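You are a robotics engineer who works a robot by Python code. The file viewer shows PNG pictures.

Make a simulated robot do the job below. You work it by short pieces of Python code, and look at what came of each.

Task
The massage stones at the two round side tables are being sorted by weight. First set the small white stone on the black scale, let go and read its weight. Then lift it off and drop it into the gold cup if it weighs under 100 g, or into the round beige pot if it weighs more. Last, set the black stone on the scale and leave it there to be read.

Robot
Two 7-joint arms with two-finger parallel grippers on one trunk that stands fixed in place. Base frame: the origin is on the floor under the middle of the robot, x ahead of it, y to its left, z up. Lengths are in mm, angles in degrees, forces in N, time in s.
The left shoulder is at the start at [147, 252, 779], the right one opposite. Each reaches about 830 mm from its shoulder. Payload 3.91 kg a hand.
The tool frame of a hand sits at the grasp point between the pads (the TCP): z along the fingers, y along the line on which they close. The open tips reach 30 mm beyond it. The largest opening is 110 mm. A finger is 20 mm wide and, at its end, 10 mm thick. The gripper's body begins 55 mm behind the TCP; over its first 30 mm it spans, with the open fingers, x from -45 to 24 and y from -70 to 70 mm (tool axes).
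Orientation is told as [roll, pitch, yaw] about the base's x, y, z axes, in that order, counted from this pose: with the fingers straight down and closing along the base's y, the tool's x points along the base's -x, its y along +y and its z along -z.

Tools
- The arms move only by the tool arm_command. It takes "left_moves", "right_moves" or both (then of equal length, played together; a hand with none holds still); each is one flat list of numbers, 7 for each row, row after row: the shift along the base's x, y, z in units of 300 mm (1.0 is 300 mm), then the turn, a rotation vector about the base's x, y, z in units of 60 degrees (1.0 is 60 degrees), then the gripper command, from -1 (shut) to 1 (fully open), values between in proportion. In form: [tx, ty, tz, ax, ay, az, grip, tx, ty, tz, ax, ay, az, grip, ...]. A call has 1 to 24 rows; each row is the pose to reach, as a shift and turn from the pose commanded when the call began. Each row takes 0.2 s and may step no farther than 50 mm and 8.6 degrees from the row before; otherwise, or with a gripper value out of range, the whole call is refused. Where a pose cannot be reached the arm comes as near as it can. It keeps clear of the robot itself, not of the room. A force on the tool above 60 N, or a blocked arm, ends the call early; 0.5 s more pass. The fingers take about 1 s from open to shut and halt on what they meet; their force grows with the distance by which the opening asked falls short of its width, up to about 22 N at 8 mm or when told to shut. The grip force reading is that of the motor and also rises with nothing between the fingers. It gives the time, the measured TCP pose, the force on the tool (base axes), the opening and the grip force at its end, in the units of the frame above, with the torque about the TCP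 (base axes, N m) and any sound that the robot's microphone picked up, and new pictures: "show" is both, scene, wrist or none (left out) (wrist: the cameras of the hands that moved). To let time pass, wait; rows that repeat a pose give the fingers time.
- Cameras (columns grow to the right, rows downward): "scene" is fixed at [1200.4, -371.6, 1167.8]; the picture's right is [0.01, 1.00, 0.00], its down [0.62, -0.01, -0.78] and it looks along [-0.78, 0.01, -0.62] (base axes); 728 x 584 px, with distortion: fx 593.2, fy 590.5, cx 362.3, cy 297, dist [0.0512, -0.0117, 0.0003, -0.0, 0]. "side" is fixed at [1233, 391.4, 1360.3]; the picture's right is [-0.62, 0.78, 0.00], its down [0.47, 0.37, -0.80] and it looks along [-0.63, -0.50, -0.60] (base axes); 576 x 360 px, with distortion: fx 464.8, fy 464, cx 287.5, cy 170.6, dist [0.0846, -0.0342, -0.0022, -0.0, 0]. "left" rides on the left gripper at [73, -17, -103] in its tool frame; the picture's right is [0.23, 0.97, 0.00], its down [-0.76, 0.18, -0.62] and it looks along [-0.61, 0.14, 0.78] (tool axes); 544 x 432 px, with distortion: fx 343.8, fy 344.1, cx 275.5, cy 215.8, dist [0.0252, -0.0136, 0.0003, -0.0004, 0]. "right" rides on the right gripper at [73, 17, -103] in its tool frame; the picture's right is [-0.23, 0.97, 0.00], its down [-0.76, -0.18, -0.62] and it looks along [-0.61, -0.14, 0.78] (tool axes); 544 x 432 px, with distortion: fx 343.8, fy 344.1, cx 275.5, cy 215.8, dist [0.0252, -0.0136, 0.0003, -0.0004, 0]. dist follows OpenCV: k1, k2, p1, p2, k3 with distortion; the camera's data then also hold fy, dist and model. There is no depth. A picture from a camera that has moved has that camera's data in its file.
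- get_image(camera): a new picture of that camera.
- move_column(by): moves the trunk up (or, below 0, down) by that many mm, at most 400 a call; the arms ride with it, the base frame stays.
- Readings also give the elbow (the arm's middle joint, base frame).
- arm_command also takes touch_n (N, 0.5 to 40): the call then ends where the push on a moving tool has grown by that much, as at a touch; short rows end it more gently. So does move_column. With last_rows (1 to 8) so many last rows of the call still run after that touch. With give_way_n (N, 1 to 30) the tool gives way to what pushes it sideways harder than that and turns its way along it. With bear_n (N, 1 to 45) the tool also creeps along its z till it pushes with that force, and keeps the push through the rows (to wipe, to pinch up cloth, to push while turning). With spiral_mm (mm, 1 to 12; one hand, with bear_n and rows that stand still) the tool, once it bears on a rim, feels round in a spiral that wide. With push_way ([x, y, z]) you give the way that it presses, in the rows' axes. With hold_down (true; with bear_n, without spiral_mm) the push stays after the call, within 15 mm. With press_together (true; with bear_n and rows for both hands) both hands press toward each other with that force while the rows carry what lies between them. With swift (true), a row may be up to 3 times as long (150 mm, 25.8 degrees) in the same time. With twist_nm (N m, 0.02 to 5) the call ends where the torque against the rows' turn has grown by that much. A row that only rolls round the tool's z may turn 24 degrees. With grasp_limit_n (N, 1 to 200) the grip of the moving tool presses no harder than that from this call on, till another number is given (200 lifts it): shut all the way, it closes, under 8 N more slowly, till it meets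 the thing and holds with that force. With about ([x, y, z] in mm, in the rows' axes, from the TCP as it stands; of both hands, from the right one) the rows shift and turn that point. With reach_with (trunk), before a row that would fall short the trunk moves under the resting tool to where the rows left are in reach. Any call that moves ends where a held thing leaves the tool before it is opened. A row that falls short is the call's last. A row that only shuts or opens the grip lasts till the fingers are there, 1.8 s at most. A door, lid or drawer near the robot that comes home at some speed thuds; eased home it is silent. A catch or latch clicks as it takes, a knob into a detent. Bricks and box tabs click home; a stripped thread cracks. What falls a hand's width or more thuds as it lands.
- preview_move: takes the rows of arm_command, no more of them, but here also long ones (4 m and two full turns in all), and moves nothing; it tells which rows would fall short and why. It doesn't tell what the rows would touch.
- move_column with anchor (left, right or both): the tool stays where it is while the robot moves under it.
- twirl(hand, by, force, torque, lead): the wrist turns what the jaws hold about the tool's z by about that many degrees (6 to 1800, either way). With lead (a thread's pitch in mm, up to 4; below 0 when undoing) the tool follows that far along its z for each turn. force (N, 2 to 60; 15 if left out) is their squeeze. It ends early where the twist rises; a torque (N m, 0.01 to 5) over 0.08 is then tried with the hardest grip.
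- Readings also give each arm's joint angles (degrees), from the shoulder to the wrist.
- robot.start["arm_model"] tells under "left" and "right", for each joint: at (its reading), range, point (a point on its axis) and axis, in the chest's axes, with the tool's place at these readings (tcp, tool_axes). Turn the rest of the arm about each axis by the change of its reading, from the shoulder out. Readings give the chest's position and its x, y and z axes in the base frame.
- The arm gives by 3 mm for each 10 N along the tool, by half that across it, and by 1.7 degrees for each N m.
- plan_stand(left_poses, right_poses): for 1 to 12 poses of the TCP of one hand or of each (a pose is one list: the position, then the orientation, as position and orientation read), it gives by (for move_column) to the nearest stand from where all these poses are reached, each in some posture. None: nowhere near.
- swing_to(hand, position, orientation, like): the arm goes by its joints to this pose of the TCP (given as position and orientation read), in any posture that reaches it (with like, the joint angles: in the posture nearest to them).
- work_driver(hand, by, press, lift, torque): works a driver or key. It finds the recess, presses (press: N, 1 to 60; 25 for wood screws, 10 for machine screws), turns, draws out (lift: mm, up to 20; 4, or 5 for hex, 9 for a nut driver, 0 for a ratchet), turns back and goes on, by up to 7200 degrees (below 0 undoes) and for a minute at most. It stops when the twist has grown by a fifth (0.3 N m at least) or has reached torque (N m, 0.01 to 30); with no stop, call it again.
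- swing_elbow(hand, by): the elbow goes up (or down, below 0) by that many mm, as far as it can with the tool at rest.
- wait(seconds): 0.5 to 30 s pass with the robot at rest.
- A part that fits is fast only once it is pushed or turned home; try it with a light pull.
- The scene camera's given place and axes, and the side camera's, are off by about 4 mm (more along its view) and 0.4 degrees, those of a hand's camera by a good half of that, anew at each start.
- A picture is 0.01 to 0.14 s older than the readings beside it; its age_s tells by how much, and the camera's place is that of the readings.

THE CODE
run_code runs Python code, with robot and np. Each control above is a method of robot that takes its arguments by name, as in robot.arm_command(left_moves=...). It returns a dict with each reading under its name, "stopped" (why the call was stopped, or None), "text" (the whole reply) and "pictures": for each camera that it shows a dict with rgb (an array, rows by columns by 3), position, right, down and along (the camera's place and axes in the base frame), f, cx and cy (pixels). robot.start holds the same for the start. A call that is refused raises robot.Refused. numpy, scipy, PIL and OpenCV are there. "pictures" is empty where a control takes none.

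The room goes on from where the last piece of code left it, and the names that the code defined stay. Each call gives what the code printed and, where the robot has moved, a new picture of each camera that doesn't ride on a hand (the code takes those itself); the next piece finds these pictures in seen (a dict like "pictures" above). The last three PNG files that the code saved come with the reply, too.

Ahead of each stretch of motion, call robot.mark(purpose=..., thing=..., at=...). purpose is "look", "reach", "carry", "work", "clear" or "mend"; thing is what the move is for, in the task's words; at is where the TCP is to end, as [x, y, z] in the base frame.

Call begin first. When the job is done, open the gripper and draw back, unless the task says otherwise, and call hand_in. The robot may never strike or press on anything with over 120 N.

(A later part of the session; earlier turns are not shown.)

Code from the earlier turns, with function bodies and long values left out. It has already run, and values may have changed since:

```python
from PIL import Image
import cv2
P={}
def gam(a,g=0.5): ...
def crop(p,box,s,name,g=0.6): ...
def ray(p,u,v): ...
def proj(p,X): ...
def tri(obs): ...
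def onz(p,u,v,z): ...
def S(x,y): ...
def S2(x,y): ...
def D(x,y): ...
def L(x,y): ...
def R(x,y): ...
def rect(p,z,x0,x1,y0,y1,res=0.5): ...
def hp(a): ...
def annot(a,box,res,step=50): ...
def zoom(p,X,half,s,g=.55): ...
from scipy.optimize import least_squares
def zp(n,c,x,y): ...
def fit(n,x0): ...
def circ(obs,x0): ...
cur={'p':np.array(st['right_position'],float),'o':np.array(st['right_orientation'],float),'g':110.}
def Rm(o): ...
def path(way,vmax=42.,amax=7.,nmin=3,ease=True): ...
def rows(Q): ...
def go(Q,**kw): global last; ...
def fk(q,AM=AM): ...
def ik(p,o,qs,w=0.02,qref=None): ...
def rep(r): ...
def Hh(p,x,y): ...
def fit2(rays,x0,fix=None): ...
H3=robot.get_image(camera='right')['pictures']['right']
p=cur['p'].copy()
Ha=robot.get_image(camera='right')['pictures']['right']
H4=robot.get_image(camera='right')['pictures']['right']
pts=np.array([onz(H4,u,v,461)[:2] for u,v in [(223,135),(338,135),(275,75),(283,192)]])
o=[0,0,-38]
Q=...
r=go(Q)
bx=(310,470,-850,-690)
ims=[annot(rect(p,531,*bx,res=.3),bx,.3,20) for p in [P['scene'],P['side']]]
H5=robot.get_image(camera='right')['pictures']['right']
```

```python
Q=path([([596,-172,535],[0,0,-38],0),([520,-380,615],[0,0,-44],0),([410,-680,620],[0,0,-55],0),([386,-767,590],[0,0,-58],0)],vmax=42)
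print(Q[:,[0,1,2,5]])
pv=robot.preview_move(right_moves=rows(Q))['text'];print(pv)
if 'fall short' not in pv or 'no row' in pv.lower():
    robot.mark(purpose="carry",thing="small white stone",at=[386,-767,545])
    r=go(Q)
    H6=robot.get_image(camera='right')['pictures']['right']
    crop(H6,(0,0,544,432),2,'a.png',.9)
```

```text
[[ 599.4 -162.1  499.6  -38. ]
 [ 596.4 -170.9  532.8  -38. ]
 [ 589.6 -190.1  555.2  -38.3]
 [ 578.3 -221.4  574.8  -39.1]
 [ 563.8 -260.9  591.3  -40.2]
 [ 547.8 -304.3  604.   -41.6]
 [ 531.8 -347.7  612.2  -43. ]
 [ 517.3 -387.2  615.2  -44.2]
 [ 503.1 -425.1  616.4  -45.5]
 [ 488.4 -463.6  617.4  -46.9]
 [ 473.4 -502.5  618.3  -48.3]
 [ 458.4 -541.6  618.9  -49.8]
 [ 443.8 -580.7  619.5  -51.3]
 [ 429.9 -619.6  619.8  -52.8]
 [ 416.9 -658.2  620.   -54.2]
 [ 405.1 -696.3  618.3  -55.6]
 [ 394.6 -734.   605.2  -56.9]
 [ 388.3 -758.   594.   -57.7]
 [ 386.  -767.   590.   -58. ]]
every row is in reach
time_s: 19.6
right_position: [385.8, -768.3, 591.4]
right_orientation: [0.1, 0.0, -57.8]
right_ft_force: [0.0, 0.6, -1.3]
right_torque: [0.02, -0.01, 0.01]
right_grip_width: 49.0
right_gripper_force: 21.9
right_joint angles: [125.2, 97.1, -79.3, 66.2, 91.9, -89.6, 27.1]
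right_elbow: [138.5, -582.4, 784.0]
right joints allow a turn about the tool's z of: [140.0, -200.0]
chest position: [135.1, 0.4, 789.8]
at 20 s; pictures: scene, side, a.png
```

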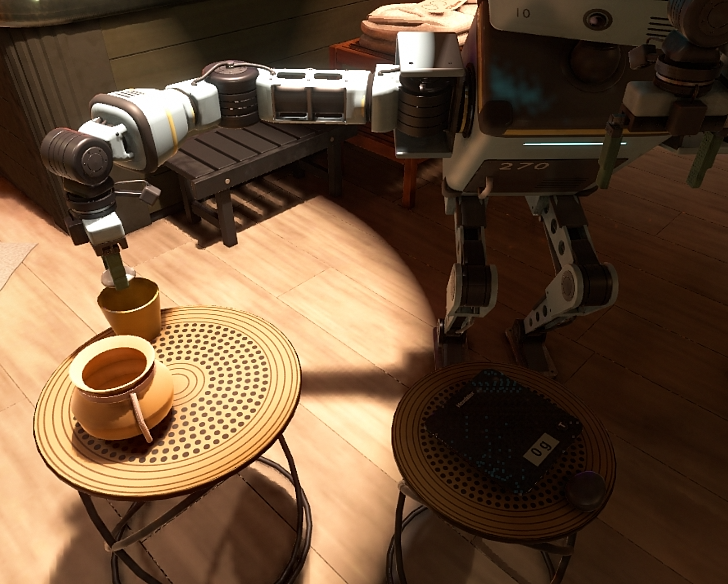

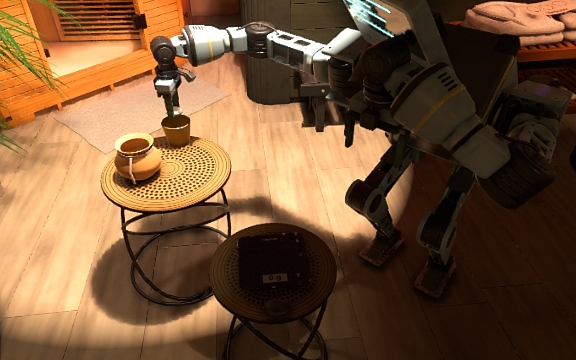

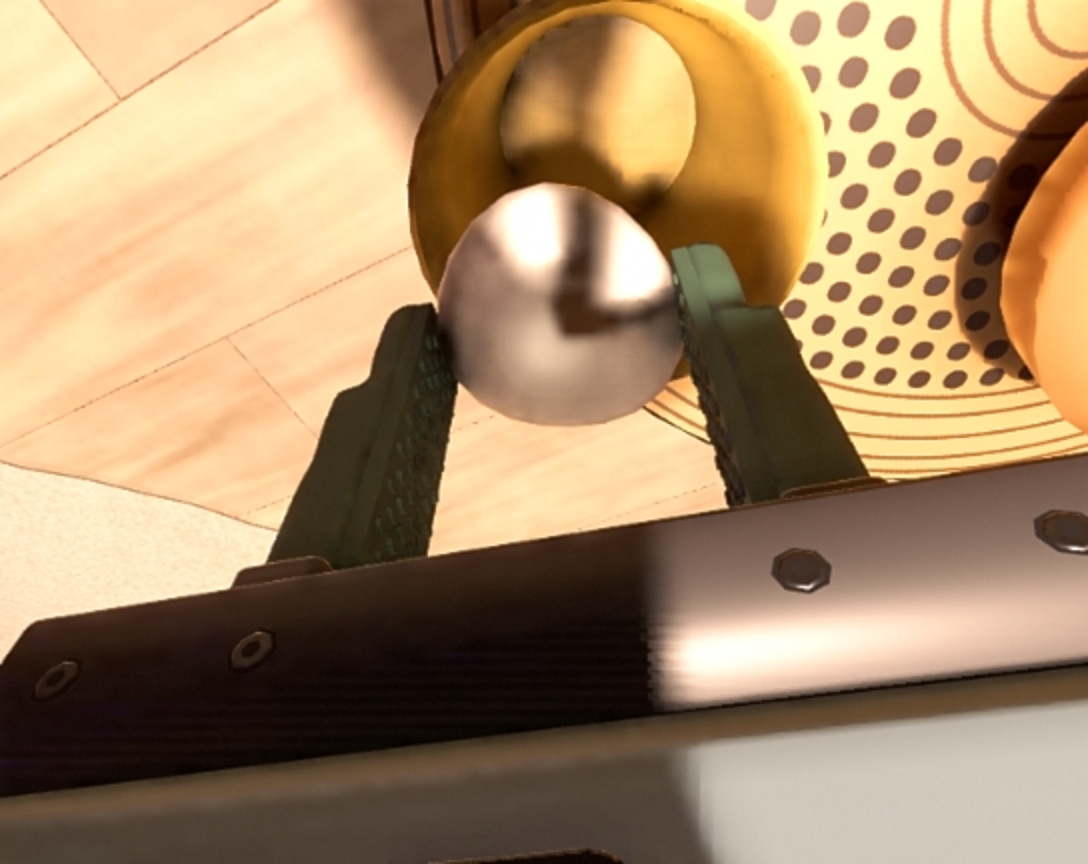

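```python
rim=[(408,190),(414,140),(437,82),(480,35),(527,5),(712,3),(770,45),(810,105),(828,175),(818,240),(788,295),(414,245),(434,293)]
def circ_z(obs,z,x0):
    pts=np.array([onz(*o,z)[:2] for o in obs])
    s=least_squares(lambda x:np.linalg.norm(pts-x[:2],axis=1)-x[2],x0);return s.x,np.std(s.fun)
for z in (520,525,531,536,540): print(z,circ_z([Hh(H6,*q) for q in rim],z,[386,-767,50]))
flo=[(500,115),(515,60),(560,23),(610,14),(660,35),(688,80),(695,125),(680,172),(508,165)]
for z in (455,460): print(z,circ_z([Hh(H6,*q) for q in flo],z,[386,-767,30]))
print('stone',np.array([onz(*Hh(H6,*q),591.4-22)[:2] for q in [(438,310),(685,315),(545,182),(570,425)]]).mean(0))
sc=seen['scene'];sd=seen['side']
def mk(p,box,s,pts):
    im=np.array(Image.fromarray(p['rgb']).crop(box).resize(((box[2]-box[0])*s,(box[3]-box[1])*s),Image.BICUBIC))
    for u,v in proj(p,pts): cv2.circle(im,(int((u-box[0]+.5)*s),int((v-box[1]+.5)*s)),3,(255,0,0),-1)
    return im
tp=np.array(last['right_position']);a=np.radians(57.8);yv=np.array([np.sin(a),np.cos(a),0]);xv=np.array([yv[1],-yv[0],0])
pts=[tp+[0,0,-30]+s*34.5*yv+t*10*xv for s in(-1,1) for t in (-1,1)]+[tp+[0,0,-22]]
Image.fromarray(np.hstack([mk(sc,(80,230,180,350),6,pts),mk(sd,(145,80,205,152),10,pts)])).save('a.png')
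```

```text
520 (array([ 400.6, -759.1,   53.4]), np.float64(0.6174472924695443))
525 (array([ 399.5, -757.3,   51.8]), np.float64(0.5997147452995323))
531 (array([ 398.2, -755.2,   50. ]), np.float64(0.5784356886950205))
536 (array([ 397.1, -753.5,   48.5]), np.float64(0.5607031415246339))
540 (array([ 396.3, -752.1,   47.2]), np.float64(0.5465171037885593))
455 (array([ 396.9, -752.9,   32. ]), np.float64(0.3204471055158246))
460 (array([ 396.2, -751.8,   31.3]), np.float64(0.3137459949864234))
stone [ 386.7 -762.7]
at 20 s; pictures: a.png
```

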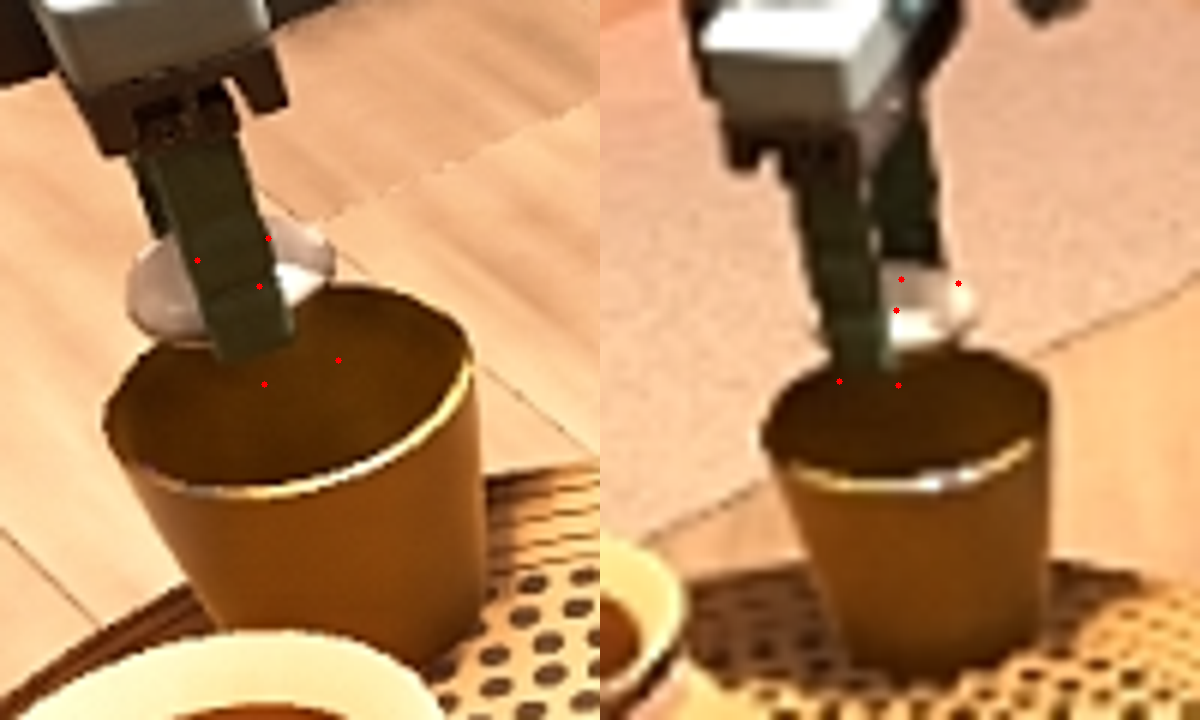

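```python
def A_(x,y): return (sc,80+(x+.5)/6-.5,230+(y+.5)/6-.5)
def B_(x,y): return (sd,145+(x-600+.5)/10-.5,80+(y+.5)/10-.5)
tip,e=tri([A_(259,354),B_(864,369)]);print(tip,e,'expected',tp+[0,0,-30]+34.5*yv)
off=tp+[0,0,-30]+34.5*yv-tip;print('offset',off)
rim2=[A_(*q) for q in [(103,425),(120,380),(160,345),(340,283),(420,295),(465,330),(474,365),(440,420),(360,470),(260,497),(170,490),(120,462)]]+[B_(*q) for q in [(760,435),(790,385),(960,347),(1020,362),(1052,398),(1035,445),(980,478),(900,490),(820,480),(775,460)]]
c,s=circ(rim2,[386,-767,531,50]);print(c,s,'-> corrected',c[:3]+off)
# hand-camera bias from the finger tips
for nm,sg,px in [('l',-1,(432,304)),('r',1,(673,250))]:
    X=tp+[0,0,-30]+sg*24.5*yv-10*xv;print(nm,proj(H6,X)[0]*2,px,onz(*Hh(H6,*px),X[2])-X)
```

```text
[ 404.2 -765.3  557.7] [array([0.2, 0.8]), array([ 0.1, -0.4])] expected [ 415.  -749.9  561.4]
offset [10.8 15.4  3.7]
[ 385.4 -768.6  530.2   49.6] 3.0499888924604965 -> corrected [ 396.2 -753.2  533.9]
l [425. 300.] (432, 304) [ 1.5 -0.4  0. ]
r [653.  250.6] (673, 250) [3.7 1.5 0. ]
at 20 s; pictures: none, as the robot has not moved
```

```python
robot.mark(purpose="carry",thing="small white stone",at=[395.5,-755,552])
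Q=path([([395,-756,573],[0,0,-58],0),([395.5,-755,552],[0,0,-58],0)],vmax=13,nmin=5)
print(Q[:,:3])
r=go(Q)
H7=robot.get_image(camera='right')['pictures']['right']
crop(H7,(0,0,544,432),2,'a.png',.9)
if r['stopped'] is None and np.linalg.norm(r['right_ft_force'])<3.5:
    robot.mark(purpose="clear",thing="small white stone",at=[395.5,-755,552])
    r=go(np.array([np.r_[cur['p'],cur['o'],57]]*2))
    H8=robot.get_image(camera='right')['pictures']['right']
    crop(H8,(0,0,544,432),2,'b.png',.9)
```

```text
[[ 388.9 -763.5  586.7]
 [ 394.1 -757.2  577.5]
 [ 395.3 -755.4  564.9]
 [ 395.5 -755.   555.7]
 [ 395.5 -755.   552. ]]
time_s: 20.9
right_position: [395.6, -755.5, 550.5]
right_orientation: [0.1, 0.0, -57.8]
right_ft_force: [0.4, 0.0, -0.8]
right_torque: [0.02, -0.01, 0.02]
right_grip_width: 49.0
right_gripper_force: 21.7
right_joint angles: [121.6, 96.5, -83.4, 68.7, 95.0, -82.4, 29.8]
right_elbow: [139.4, -584.9, 778.1]
right joints allow a turn about the tool's z of: [140.0, -200.0]
chest position: [135.1, 0.4, 789.8]
time_s: 21.9
right_position: [395.6, -755.4, 550.7]
right_orientation: [0.1, 0.0, -57.8]
right_ft_force: [0.5, 1.1, -0.4]
right_mean force: [-0.07, -0.12, -0.37]
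right_torque: [0.02, -0.01, 0.02]
right_grip_width: 57.2
right_gripper_force: 0.0
right_joint angles: [121.6, 96.5, -83.4, 68.7, 95.0, -82.4, 29.8]
right_elbow: [139.4, -584.9, 778.1]
right joints allow a turn about the tool's z of: [140.0, -200.0]
chest position: [135.1, 0.5, 789.8]
at 22 s; pictures: scene, side, a.png, b.png
```

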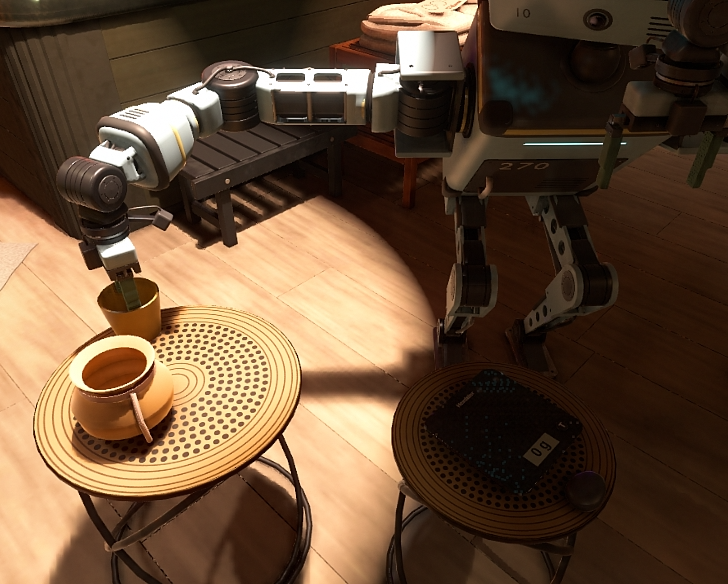

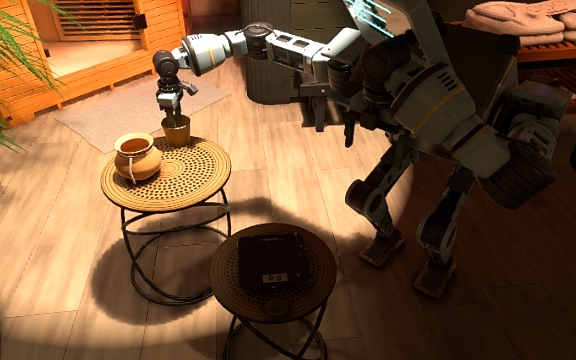

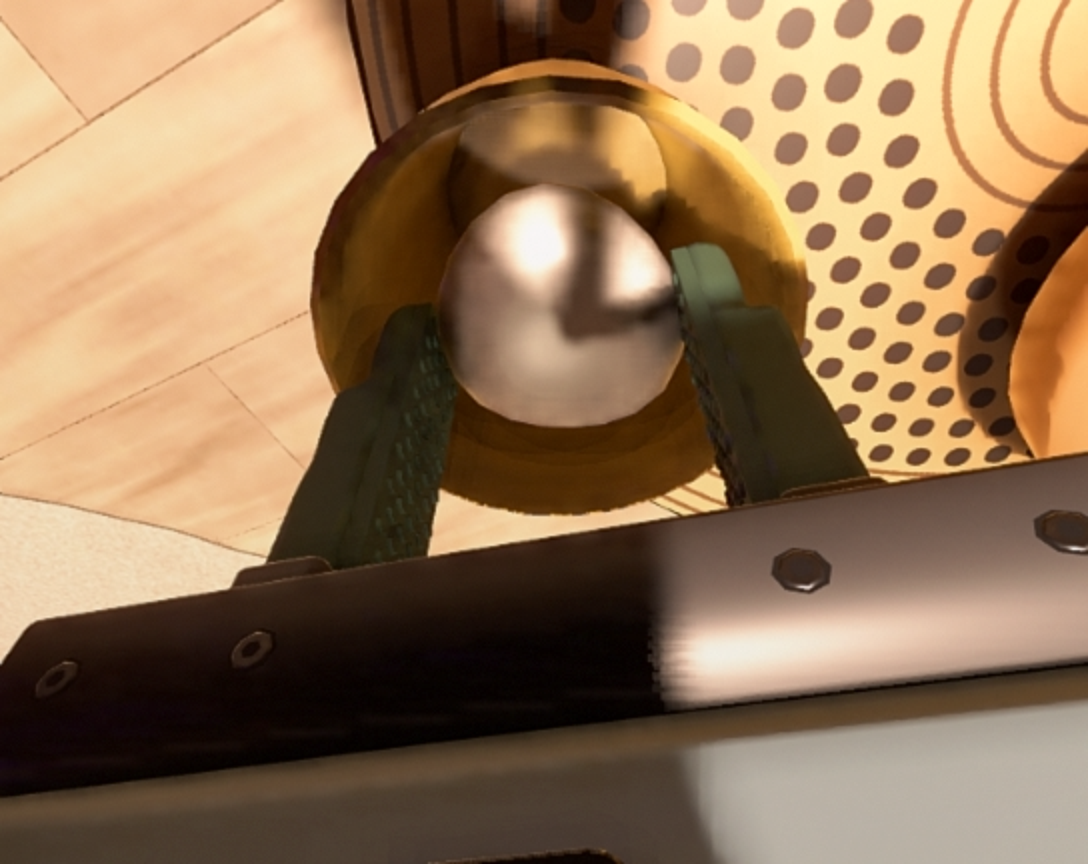

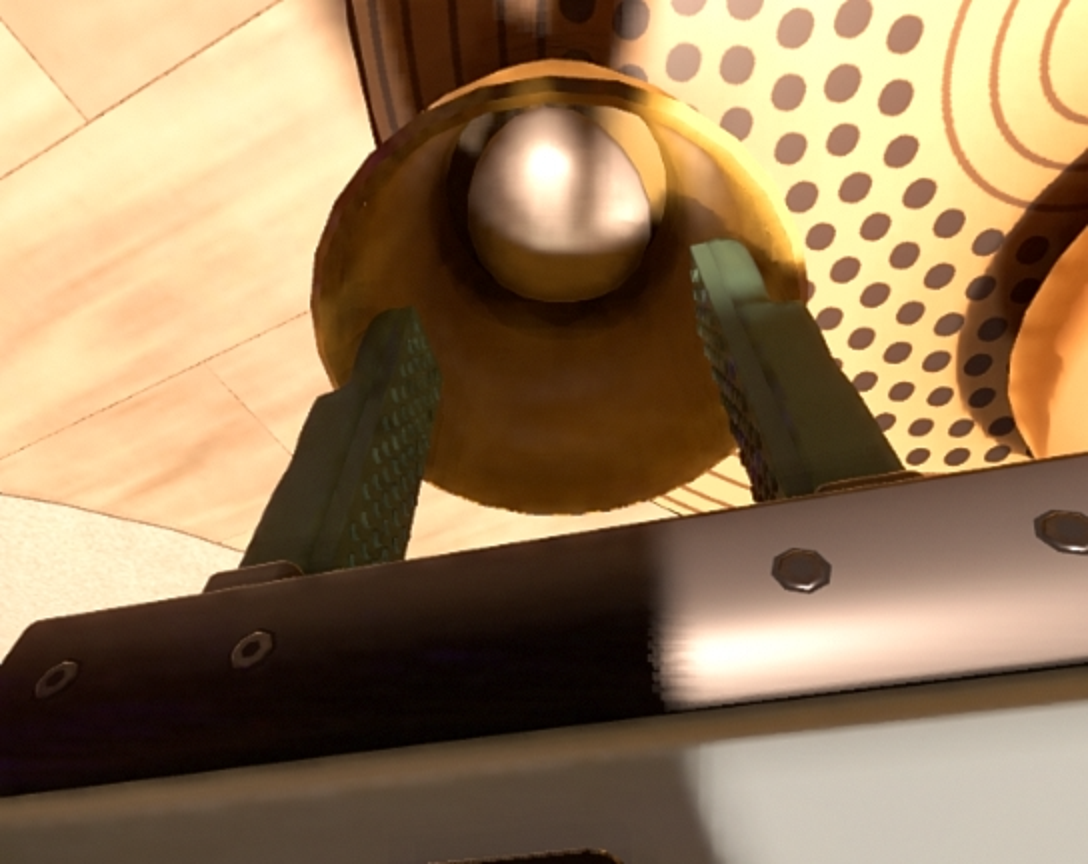

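```python
Q=path([([396,-754,590],[0,0,-58],57),([440,-650,625],[0,0,-56],60),([600,-300,595],[0,0,-50],64),([695,-90,535],[0,0,-47],66),([710.5,-53.5,505],[0,0,-47],66)],vmax=42)
print(Q[:,[0,1,2,5,6]],len(Q))
pv=robot.preview_move(right_moves=rows(Q))['text'];print(pv)
if 'every row is in reach' in pv:
    robot.mark(purpose="clear",thing="small white stone",at=[float(v) for v in Q[1][:3]])
    robot.mark(purpose="reach",thing="black stone",at=[710.5,-53.5,454])
    r=go(Q)
    H9=robot.get_image(camera='right')['pictures']['right']
    crop(H9,(0,0,544,432),2,'a.png',.55)
```

```text
[[ 395.6 -754.9  567.6  -58.    57. ]
 [ 396.4 -753.   593.5  -58.    57. ]
 [ 406.4 -729.2  609.9  -57.5   57.8]
 [ 423.7 -688.2  621.1  -56.7   59.1]
 [ 440.6 -648.5  625.   -56.    60. ]
 [ 455.5 -614.9  624.6  -55.4   60.6]
 [ 470.7 -580.9  623.4  -54.7   61.1]
 [ 486.2 -546.8  621.6  -54.1   61.5]
 [ 501.9 -512.5  619.2  -53.5   61.9]
 [ 517.7 -478.2  616.3  -52.9   62.3]
 [ 533.7 -443.8  612.9  -52.3   62.6]
 [ 549.6 -409.5  609.1  -51.8   63. ]
 [ 565.4 -375.3  605.   -51.2   63.3]
 [ 581.1 -341.3  600.6  -50.6   63.6]
 [ 596.6 -307.5  596.   -50.1   63.9]
 [ 612.  -273.7  591.   -49.6   64.3]
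 [ 627.7 -239.4  584.5  -48.9   64.7]
 [ 643.4 -205.1  576.5  -48.3   65.1]
 [ 658.8 -171.2  566.9  -47.8   65.5]
 [ 673.7 -138.3  555.8  -47.3   65.8]
 [ 687.7 -106.8  542.9  -47.    66. ]
 [ 700.5  -77.3  526.8  -47.    66. ]
 [ 707.8  -59.9  511.1  -47.    66. ]
 [ 710.5  -53.5  505.   -47.    66. ]] 24
every row is in reach
time_s: 27.2
right_position: [710.0, -55.8, 502.7]
right_orientation: [0.1, 0.2, -46.9]
right_ft_force: [0.2, -0.8, 0.6]
right_torque: [-0.02, -0.03, 0.01]
right_grip_width: 65.2
right_gripper_force: 0.1
right_joint angles: [125.2, 5.7, -81.6, 52.2, 76.4, -88.2, 92.9]
right_elbow: [476.2, -255.7, 712.0]
right joints allow a turn about the tool's z of: [80.0, -260.0]
chest position: [135.4, 0.7, 791.2]
at 27 s; pictures: scene, side, a.png
```

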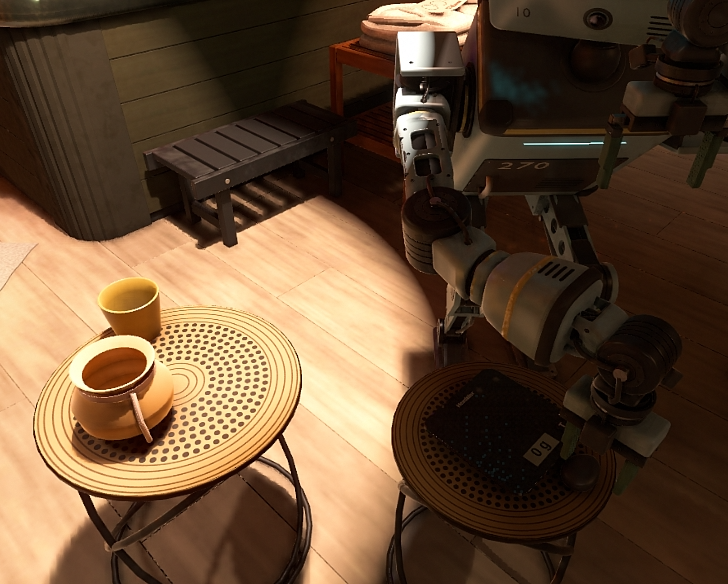

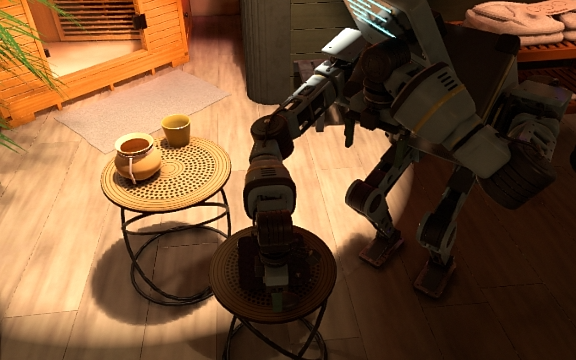

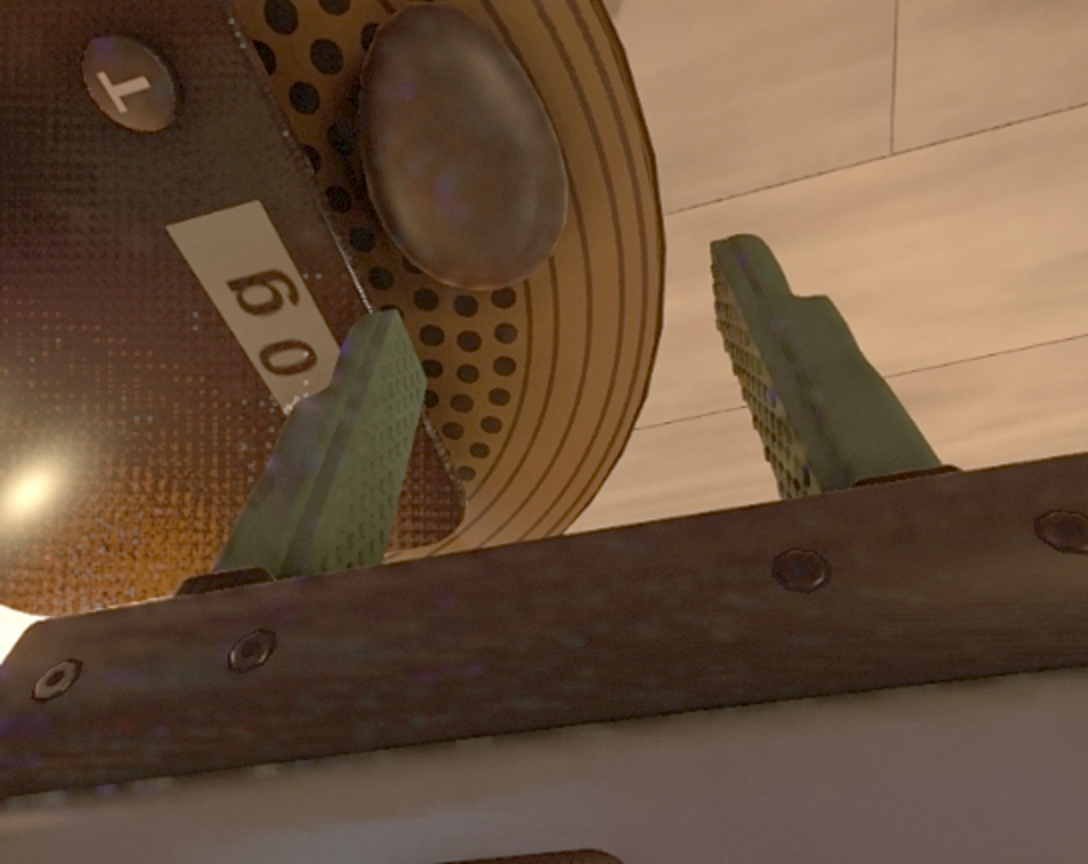

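```python
r=robot.get_image(camera='right');H10=r['pictures']['right'];print(r['text']);print({k:v for k,v in H10.items() if k!='rgb'});print({k:v for k,v in H9.items() if k!='rgb'})
im=np.array(Image.fromarray(gam(H10['rgb'],.55)).resize((1088,864),Image.BICUBIC))
for X in [(709,-55,431),(612.5,-64.4,451.9),(623.6,-92.6,450.5),(640.5,-75.8,450.2),(683.7,-118.5,450)]:
    u,v=proj(H10,X)[0];cv2.circle(im,(int(2*u+.5),int(2*v+.5)),4,(0,255,0),-1)
Image.fromarray(im).save('a.png')
sc=robot.get_image(camera='scene')['pictures']['scene'];sd=robot.get_image(camera='side')['pictures']['side']
tp=np.array(last['right_position']);a=np.radians(46.9);yv=np.array([np.sin(a),np.cos(a),0]);xv=np.array([yv[1],-yv[0],0])
pts=[tp+[0,0,-30]+s*42.6*yv+t*10*xv for s in(-1,1) for t in (-1,1)]
sc2=dict(sc,rgb=gam(sc['rgb'],.5));sd2=dict(sd,rgb=gam(sd['rgb'],.5))
Image.fromarray(np.hstack([mk(sc2,(540,400,660,520),6,pts),mk(sd2,(245,255,305,327),10,pts)])).save('b.png')
```

```text
taken
{'position': array([672.7,   8.9, 607.4]), 'right': array([0.9, 0.5, 0. ]), 'down': array([ 0.4, -0.7,  0.6]), 'along': array([ 0.3, -0.5, -0.8]), 'f': 343.8, 'cx': 275.5, 'cy': 215.8, 'fy': 344.1, 'dist': array([ 0., -0.,  0., -0.,  0.]), 'model': 'radial', 'age_s': 0.029}
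{'position': array([672.7,   8.9, 607.4]), 'right': array([0.9, 0.5, 0. ]), 'down': array([ 0.4, -0.7,  0.6]), 'along': array([ 0.3, -0.5, -0.8]), 'f': 343.8, 'cx': 275.5, 'cy': 215.8, 'fy': 344.1, 'dist': array([ 0., -0.,  0., -0.,  0.]), 'model': 'radial', 'age_s': 0.029}
at 27 s; pictures: a.png, b.png
```

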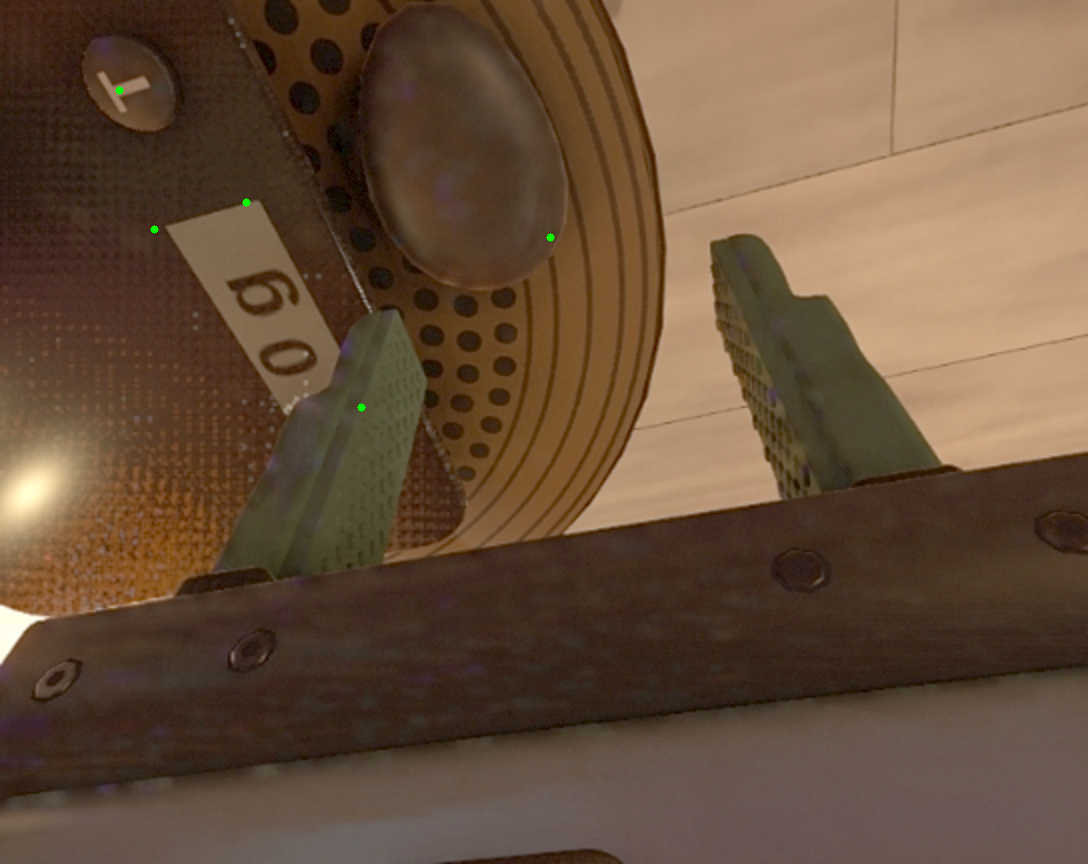

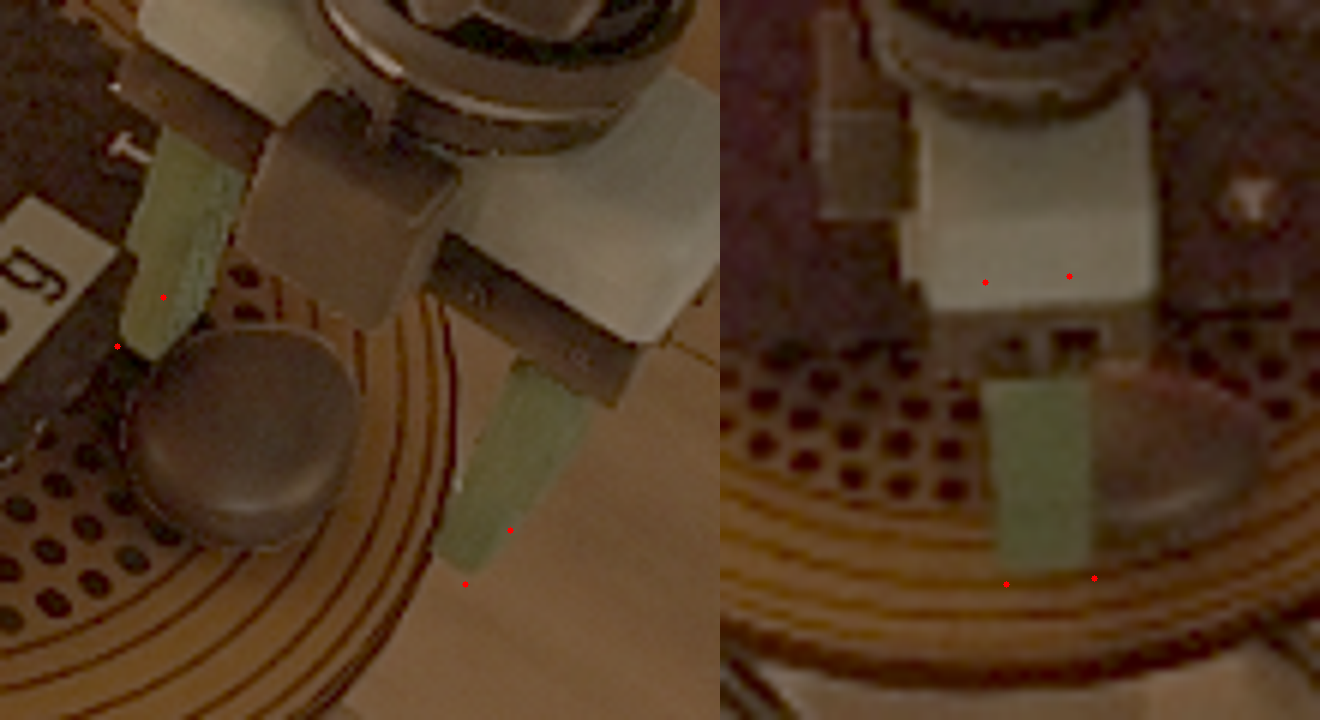

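```python
ob=[(360,100),(366,55),(382,22),(408,5),(440,3),(475,20),(510,52),(540,100),(560,150),(568,195),(562,238),(540,270),(505,287),(470,290),(435,278),(400,250),(375,205),(363,155)]
def A2(x,y): return (sc,540+(x+.5)/6-.5,400+(y+.5)/6-.5)
def B2(x,y): return (sd,245+(x-720+.5)/10-.5,255+(y+.5)/10-.5)
os_=[(125,440),(140,385),(185,343),(250,324),(315,340),(352,385),(358,435),(338,495),(295,535),(245,548),(185,535),(142,495)]
od=[(1110,365),(1170,367),(1230,395),(1265,450),(1245,505),(1190,545),(1110,560)]
# bias of the hand camera from the scale's marks
bias=np.mean([onz(*Hh(H10,*px),X[2])-X for px,X in [((122,88),np.array([612.5,-64.4,451.9])),((166,226),np.array([623.6,-92.6,450.5])),((260,201),np.array([640.5,-75.8,450.2]))]],0);print('bias',bias)
B=fit2([ray(*Hh(H10,*q)) for q in ob]+[ray(*A2(*q)) for q in os_]+[ray(*B2(*q)) for q in od],np.array([683,-55,432,32,24,13,-47.]))
for z in (431,434):
    pts=np.array([onz(*Hh(H10,*q),z) for q in ob])
    print(z,pts.mean(0));e=cv2.fitEllipse(pts[:,:2].astype(np.float32));print(e)
print(np.c_[(pts-tp)@xv,(pts-tp)@yv])
edge=np.array([onz(*Hh(H10,*q),449) for q in [(228,10),(245,48),(285,133),(335,235),(368,305),(430,425)]]);print('edge',np.c_[(edge-tp)@xv,(edge-tp)@yv])
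for nm,sg,px in [('l',-1,(398,309)),('r',1,(711,242))]:
    X=tp+[0,0,-30]+sg*32.6*yv-10*xv;d=onz(*Hh(H10,*px),X[2])-X;print(nm,d@xv,d@yv)
bx=(610,760,-130,20)
ims=[annot(gam(rect(p,433,*bx,res=.3),.55),bx,.3,20) for p in [H10,sc]]
Image.fromarray(np.hstack(ims)).save('a.png')
```

```text
bias [1.7 1.6 0. ]
[680.7 -51.1 431.5  34.2  24.6  14.8 -44.1] 1.3051223990396401
431 [679.6 -48.4 431. ]
((681.344970703125, -50.48271560668945), (49.67704772949219, 70.31546783447266), 43.79928207397461)
434 [679.5 -47.4 434. ]
((681.1979370117188, -49.472808837890625), (48.832183837890625, 69.11963653564453), 43.799224853515625)
[[-44.6 -35.2]
 [-52.9 -30.2]
 [-58.1 -24.3]
 [-59.7 -17.7]
 [-58.5 -10.9]
 [-53.8  -4.5]
 [-46.2   1.3]
 [-35.2   5.4]
 [-23.3   7.5]
 [-12.2   7. ]
 [ -1.6   3. ]
 [  5.8  -4.7]
 [  8.5 -15.3]
 [  7.2 -25. ]
 [  1.6 -33.2]
 [ -8.2 -39.5]
 [-20.9 -41.3]
 [-33.  -39.4]]
edge [[-68.  -49.4]
 [-61.3 -49.4]
 [-44.6 -49.2]
 [-20.8 -48.4]
 [ -1.7 -48. ]
 [ 38.8 -45.7]]
l 0.08841238225775239 0.2963080092305303
r 0.4282560382663571 3.0290979453668605
at 27 s; pictures: a.png
```

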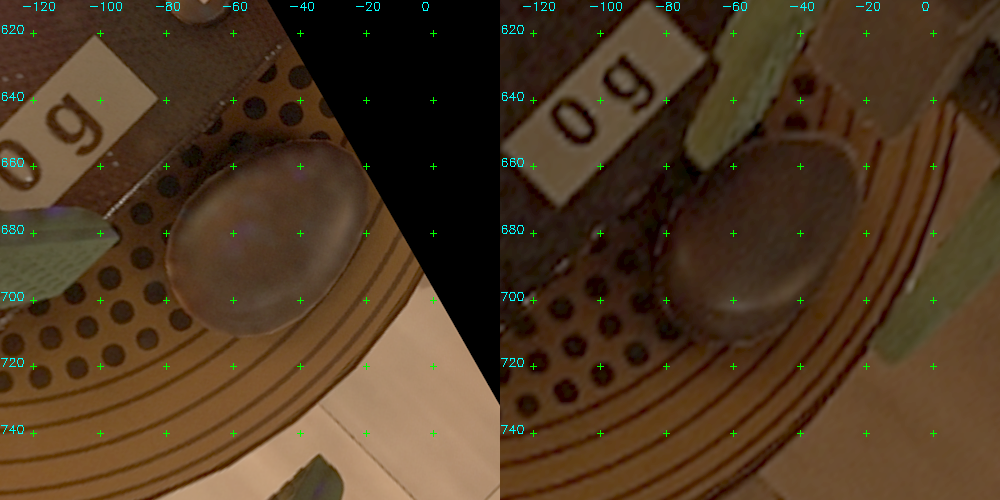

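```python
Q=path([([679.5,-50.5,497],[0,0,45],92)],vmax=42,amax=8)
print(Q[:,[0,1,2,5,6]],len(Q))
Qp=np.vstack([Q,np.r_[679.5,-50.5,453,0,0,45,92],np.r_[679.5,-50.5,510,0,0,45,92],np.r_[603,-157,510,0,0,45,92],np.r_[603,-157,480,0,0,45,92]])
pv=robot.preview_move(right_moves=rows(Qp))['text'];print(pv)
if 'every row is in reach' in pv:
    robot.mark(purpose="reach",thing="black stone",at=[679.5,-50.5,453.5])
    r=go(Q)
    H11=robot.get_image(camera='right')['pictures']['right']
    crop(H11,(0,0,544,432),2,'a.png',.55)
```

```text
[[709.  -55.6 502.5 -44.   66.8]
 [706.7 -55.2 502.1 -36.9  68.8]
 [703.9 -54.7 501.6 -28.7  71.2]
 [701.2 -54.3 501.1 -20.4  73.5]
 [698.4 -53.8 500.5 -12.1  75.9]
 [695.7 -53.3 500.   -3.8  78.2]
 [692.9 -52.8 499.5   4.5  80.5]
 [690.2 -52.4 499.   12.8  82.9]
 [687.4 -51.9 498.5  21.1  85.2]
 [684.7 -51.4 498.   29.4  87.6]
 [681.9 -50.9 497.5  37.7  89.9]
 [680.2 -50.6 497.1  43.   91.4]
 [679.5 -50.5 497.   45.   92. ]] 13
every row is in reach
time_s: 30.1
right_position: [680.8, -48.7, 498.9]
right_orientation: [0.0, 0.1, 45.4]
right_ft_force: [0.5, -0.1, 0.3]
right_torque: [0.03, 0.01, 0.01]
right_grip_width: 91.6
right_gripper_force: 0.1
right_joint angles: [126.7, 9.5, -87.3, 63.2, 80.2, -86.3, 8.4]
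right_elbow: [475.1, -275.3, 713.7]
right joints allow a turn about the tool's z of: [160.0, -180.0]
chest position: [134.1, -0.6, 788.7]
at 30 s; pictures: scene, side, a.png
```

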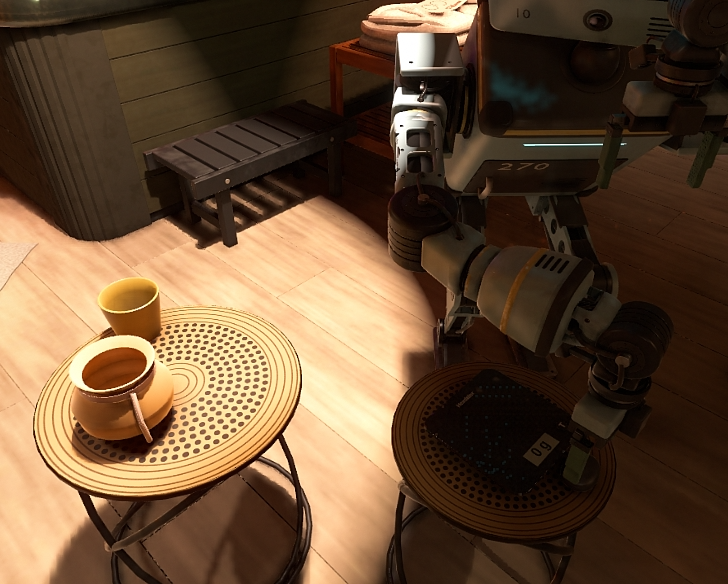

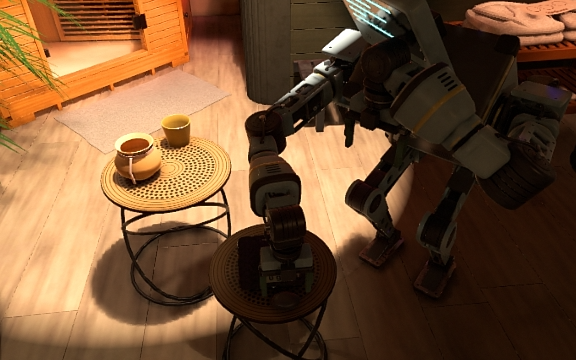

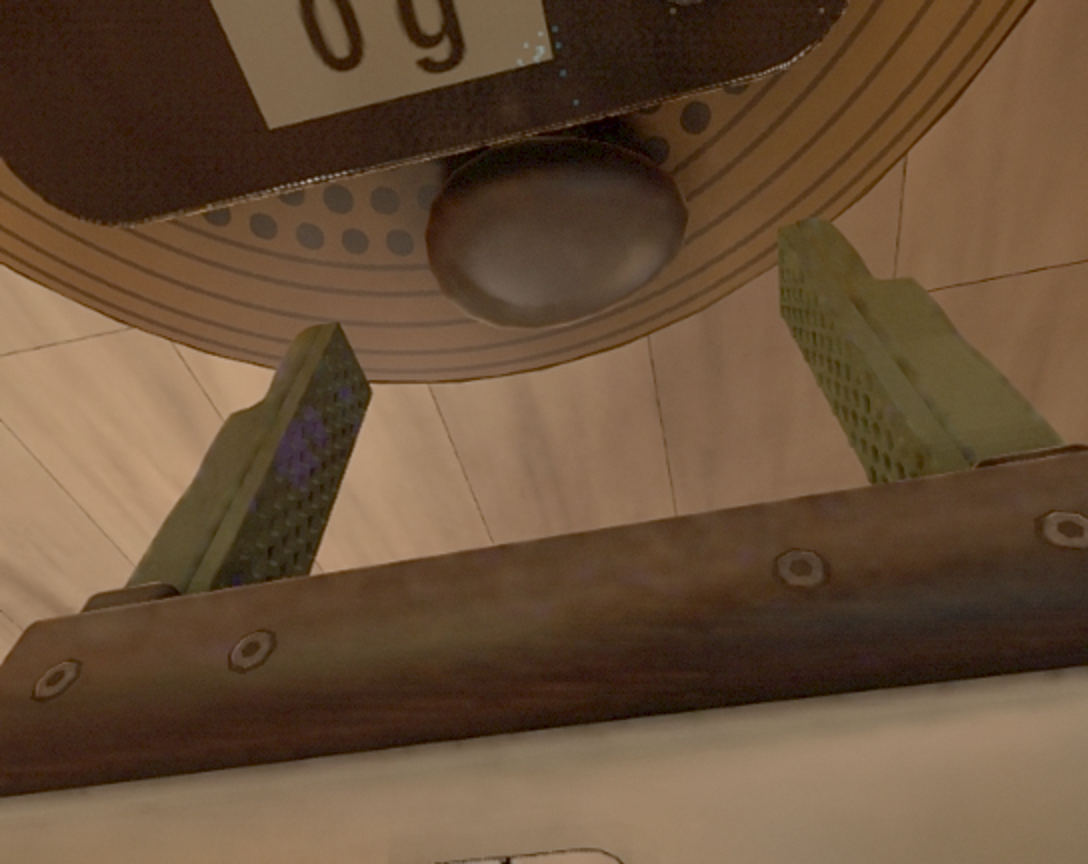

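```python
ob2=[(426,238),(432,205),(452,174),(490,149),(540,137),(595,139),(645,157),(676,183),(689,215),(680,252),(650,285),(600,312),(540,327),(490,323),(450,297),(432,268)]
B=fit2([ray(*Hh(H10,*q)) for q in ob]+[ray(*Hh(H11,*q)) for q in ob2],B)
pts=np.array([onz(*Hh(H11,*q),433) for q in ob2]);e=cv2.fitEllipse(pts[:,:2].astype(np.float32));print(e)
a=np.radians(45);yv=np.array([-np.sin(a),np.cos(a),0]);xv=np.array([yv[1],-yv[0],0])
c0=np.array([679.5,-50.5,433]);print(np.c_[(pts-c0)@xv,(pts-c0)@yv])
d=np.array([e[0][0],e[0][1],433])-c0
print(d@xv,d@yv)
if np.linalg.norm(d)<6:
    tgt=np.array([680,-50.5,453.5])
    Q=path([(tgt,[0,0,45],86)],vmax=16,nmin=5)
    Q=np.vstack([Q,Q[-1],np.r_[Q[-1][:6],0]])
    r=go(Q)
    H12=robot.get_image(camera='right')['pictures']['right']
    crop(H12,(0,0,544,432),2,'a.png',.55)
```

```text
[680.3 -50.4 427.2  35.1  25.1  14.7 -45.5] 1.1556776352034361
((677.4961547851562, -50.90036392211914), (50.33615493774414, 67.91849517822266), 43.54533386230469)
[[ -9.1 -30.6]
 [-16.9 -26.2]
 [-23.  -19. ]
 [-26.6  -8.4]
 [-26.6   3.7]
 [-23.3  16.2]
 [-16.7  27.1]
 [ -8.9  33.7]
 [ -0.2  36. ]
 [  9.1  32.7]
 [ 16.7  23.9]
 [ 21.7   9.3]
 [ 22.6  -8. ]
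 [ 18.3 -21.3]
 [  8.2 -29.8]
 [ -0.9 -31.8]]
-1.7000325841371169 1.1338324955913426
time_s: 32.3
right_position: [680.3, -47.9, 455.4]
right_orientation: [-0.2, 0.2, 44.8]
right_ft_force: [0.8, -0.1, -0.5]
right_mean force: [0.12, -0.16, -0.06]
right_torque: [0.0, -0.01, -0.01]
right_grip_width: 68.1
right_gripper_force: 21.8
right_joint angles: [122.8, 8.3, -88.1, 59.9, 77.5, -82.9, 7.3]
right_elbow: [469.9, -270.3, 692.6]
right joints allow a turn about the tool's z of: [170.0, -180.0]
chest position: [134.2, -0.6, 788.7]
at 32 s; pictures: scene, side, a.png
```

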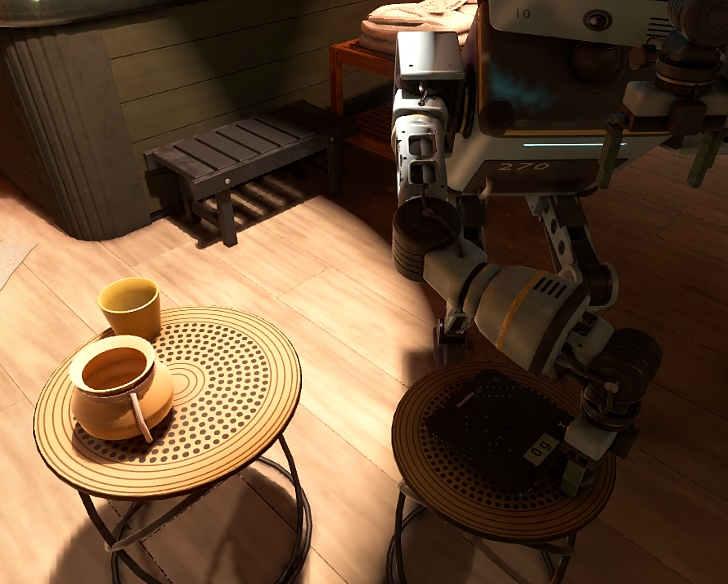

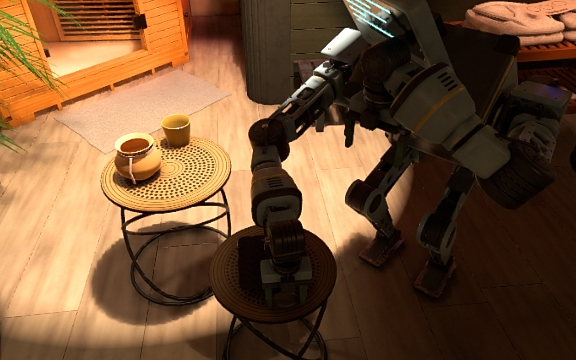

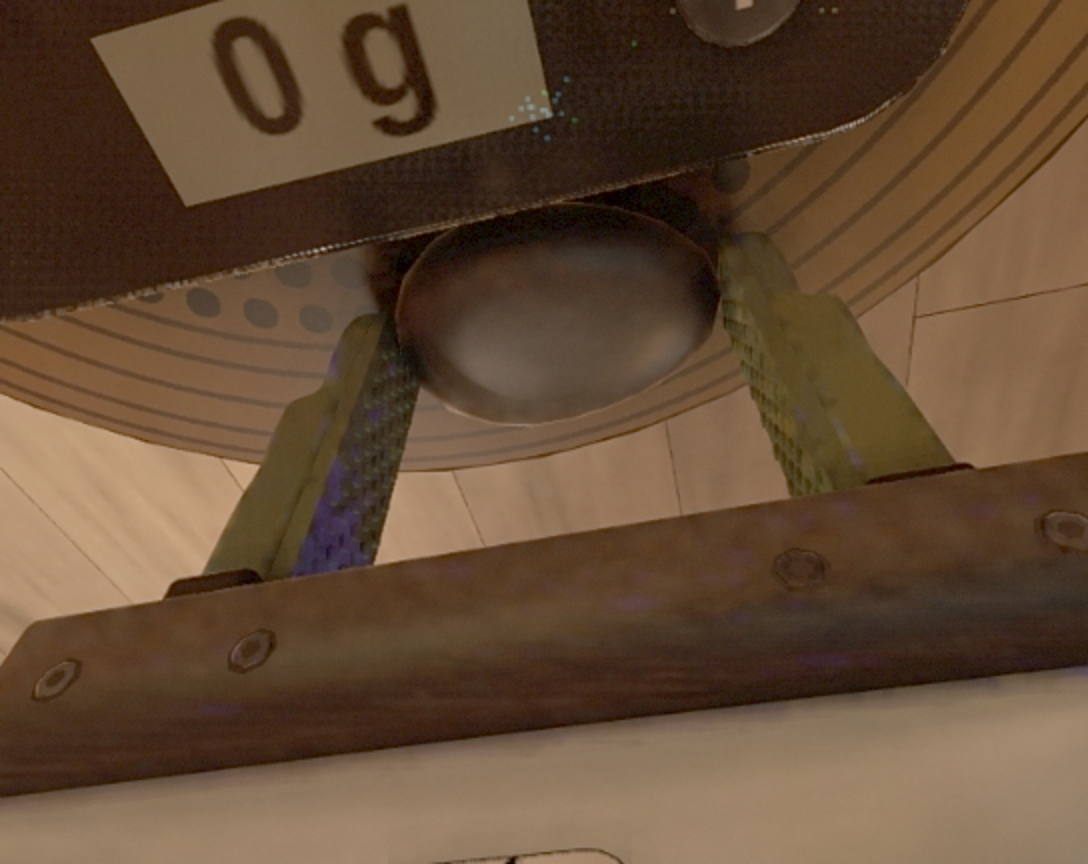

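```python
robot.mark(purpose="carry",thing="black stone",at=[602,-158,484])
p=cur['p'].copy();o=[0,0,45]
Q=path([([p[0],p[1],500],o,0),([668,-65,520],o,0),([635,-112,524],o,0),([606,-153,512],o,0),([602,-158,495],o,0)],vmax=24)
print(Q[:,:3])
r=go(Q)
if r['stopped'] is None and r['right_grip_width']>55:
    Q=np.array([[602,-158,z,0,0,45,0] for z in (491,488,485,483,481,479)],float)
    r=go(Q,touch_n=2.5)
H13=robot.get_image(camera='right')['pictures']['right']
crop(H13,(0,0,544,432),2,'a.png',.55)
```

```text
[[ 680.3  -47.9  465.4]
 [ 680.3  -47.9  487.2]
 [ 678.   -51.1  508.7]
 [ 665.   -69.2  520.8]
 [ 650.9  -89.3  523.1]
 [ 636.1 -110.5  524. ]
 [ 620.5 -132.7  521.3]
 [ 607.2 -151.4  513.5]
 [ 603.  -156.9  501.8]
 [ 602.  -158.   495. ]]
time_s: 34.6
right_position: [603.9, -159.0, 494.7]
right_orientation: [0.2, -0.3, 44.8]
right_ft_force: [-0.3, -0.6, -1.6]
right_torque: [0.03, -0.05, 0.01]
right_grip_width: 68.1
right_gripper_force: 21.7
right_joint angles: [124.7, 34.4, -88.0, 96.1, 79.3, -85.8, 17.0]
right_elbow: [434.4, -417.4, 711.5]
right joints allow a turn about the tool's z of: [170.0, -190.0]
chest position: [134.1, -0.7, 789.2]
time_s: 36.0
right_position: [603.4, -159.7, 487.4]
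right_orientation: [0.2, -0.3, 44.8]
right_ft_force: [-0.4, 0.5, -0.9]
right_torque: [-0.04, 0.01, 0.03]
right_grip_width: 68.1
right_gripper_force: 21.7
right_joint angles: [123.8, 34.3, -88.2, 95.6, 78.5, -85.1, 16.6]
right_elbow: [431.3, -412.5, 707.8]
right joints allow a turn about the tool's z of: [160.0, -190.0]
chest position: [134.0, -0.6, 789.2]
stopped in row 4 (right hand): the force on the tool changed by as much as was asked; the commanded pose now lies on the row's line, as far along as the tool got
at 36 s; pictures: scene, side, a.png
```

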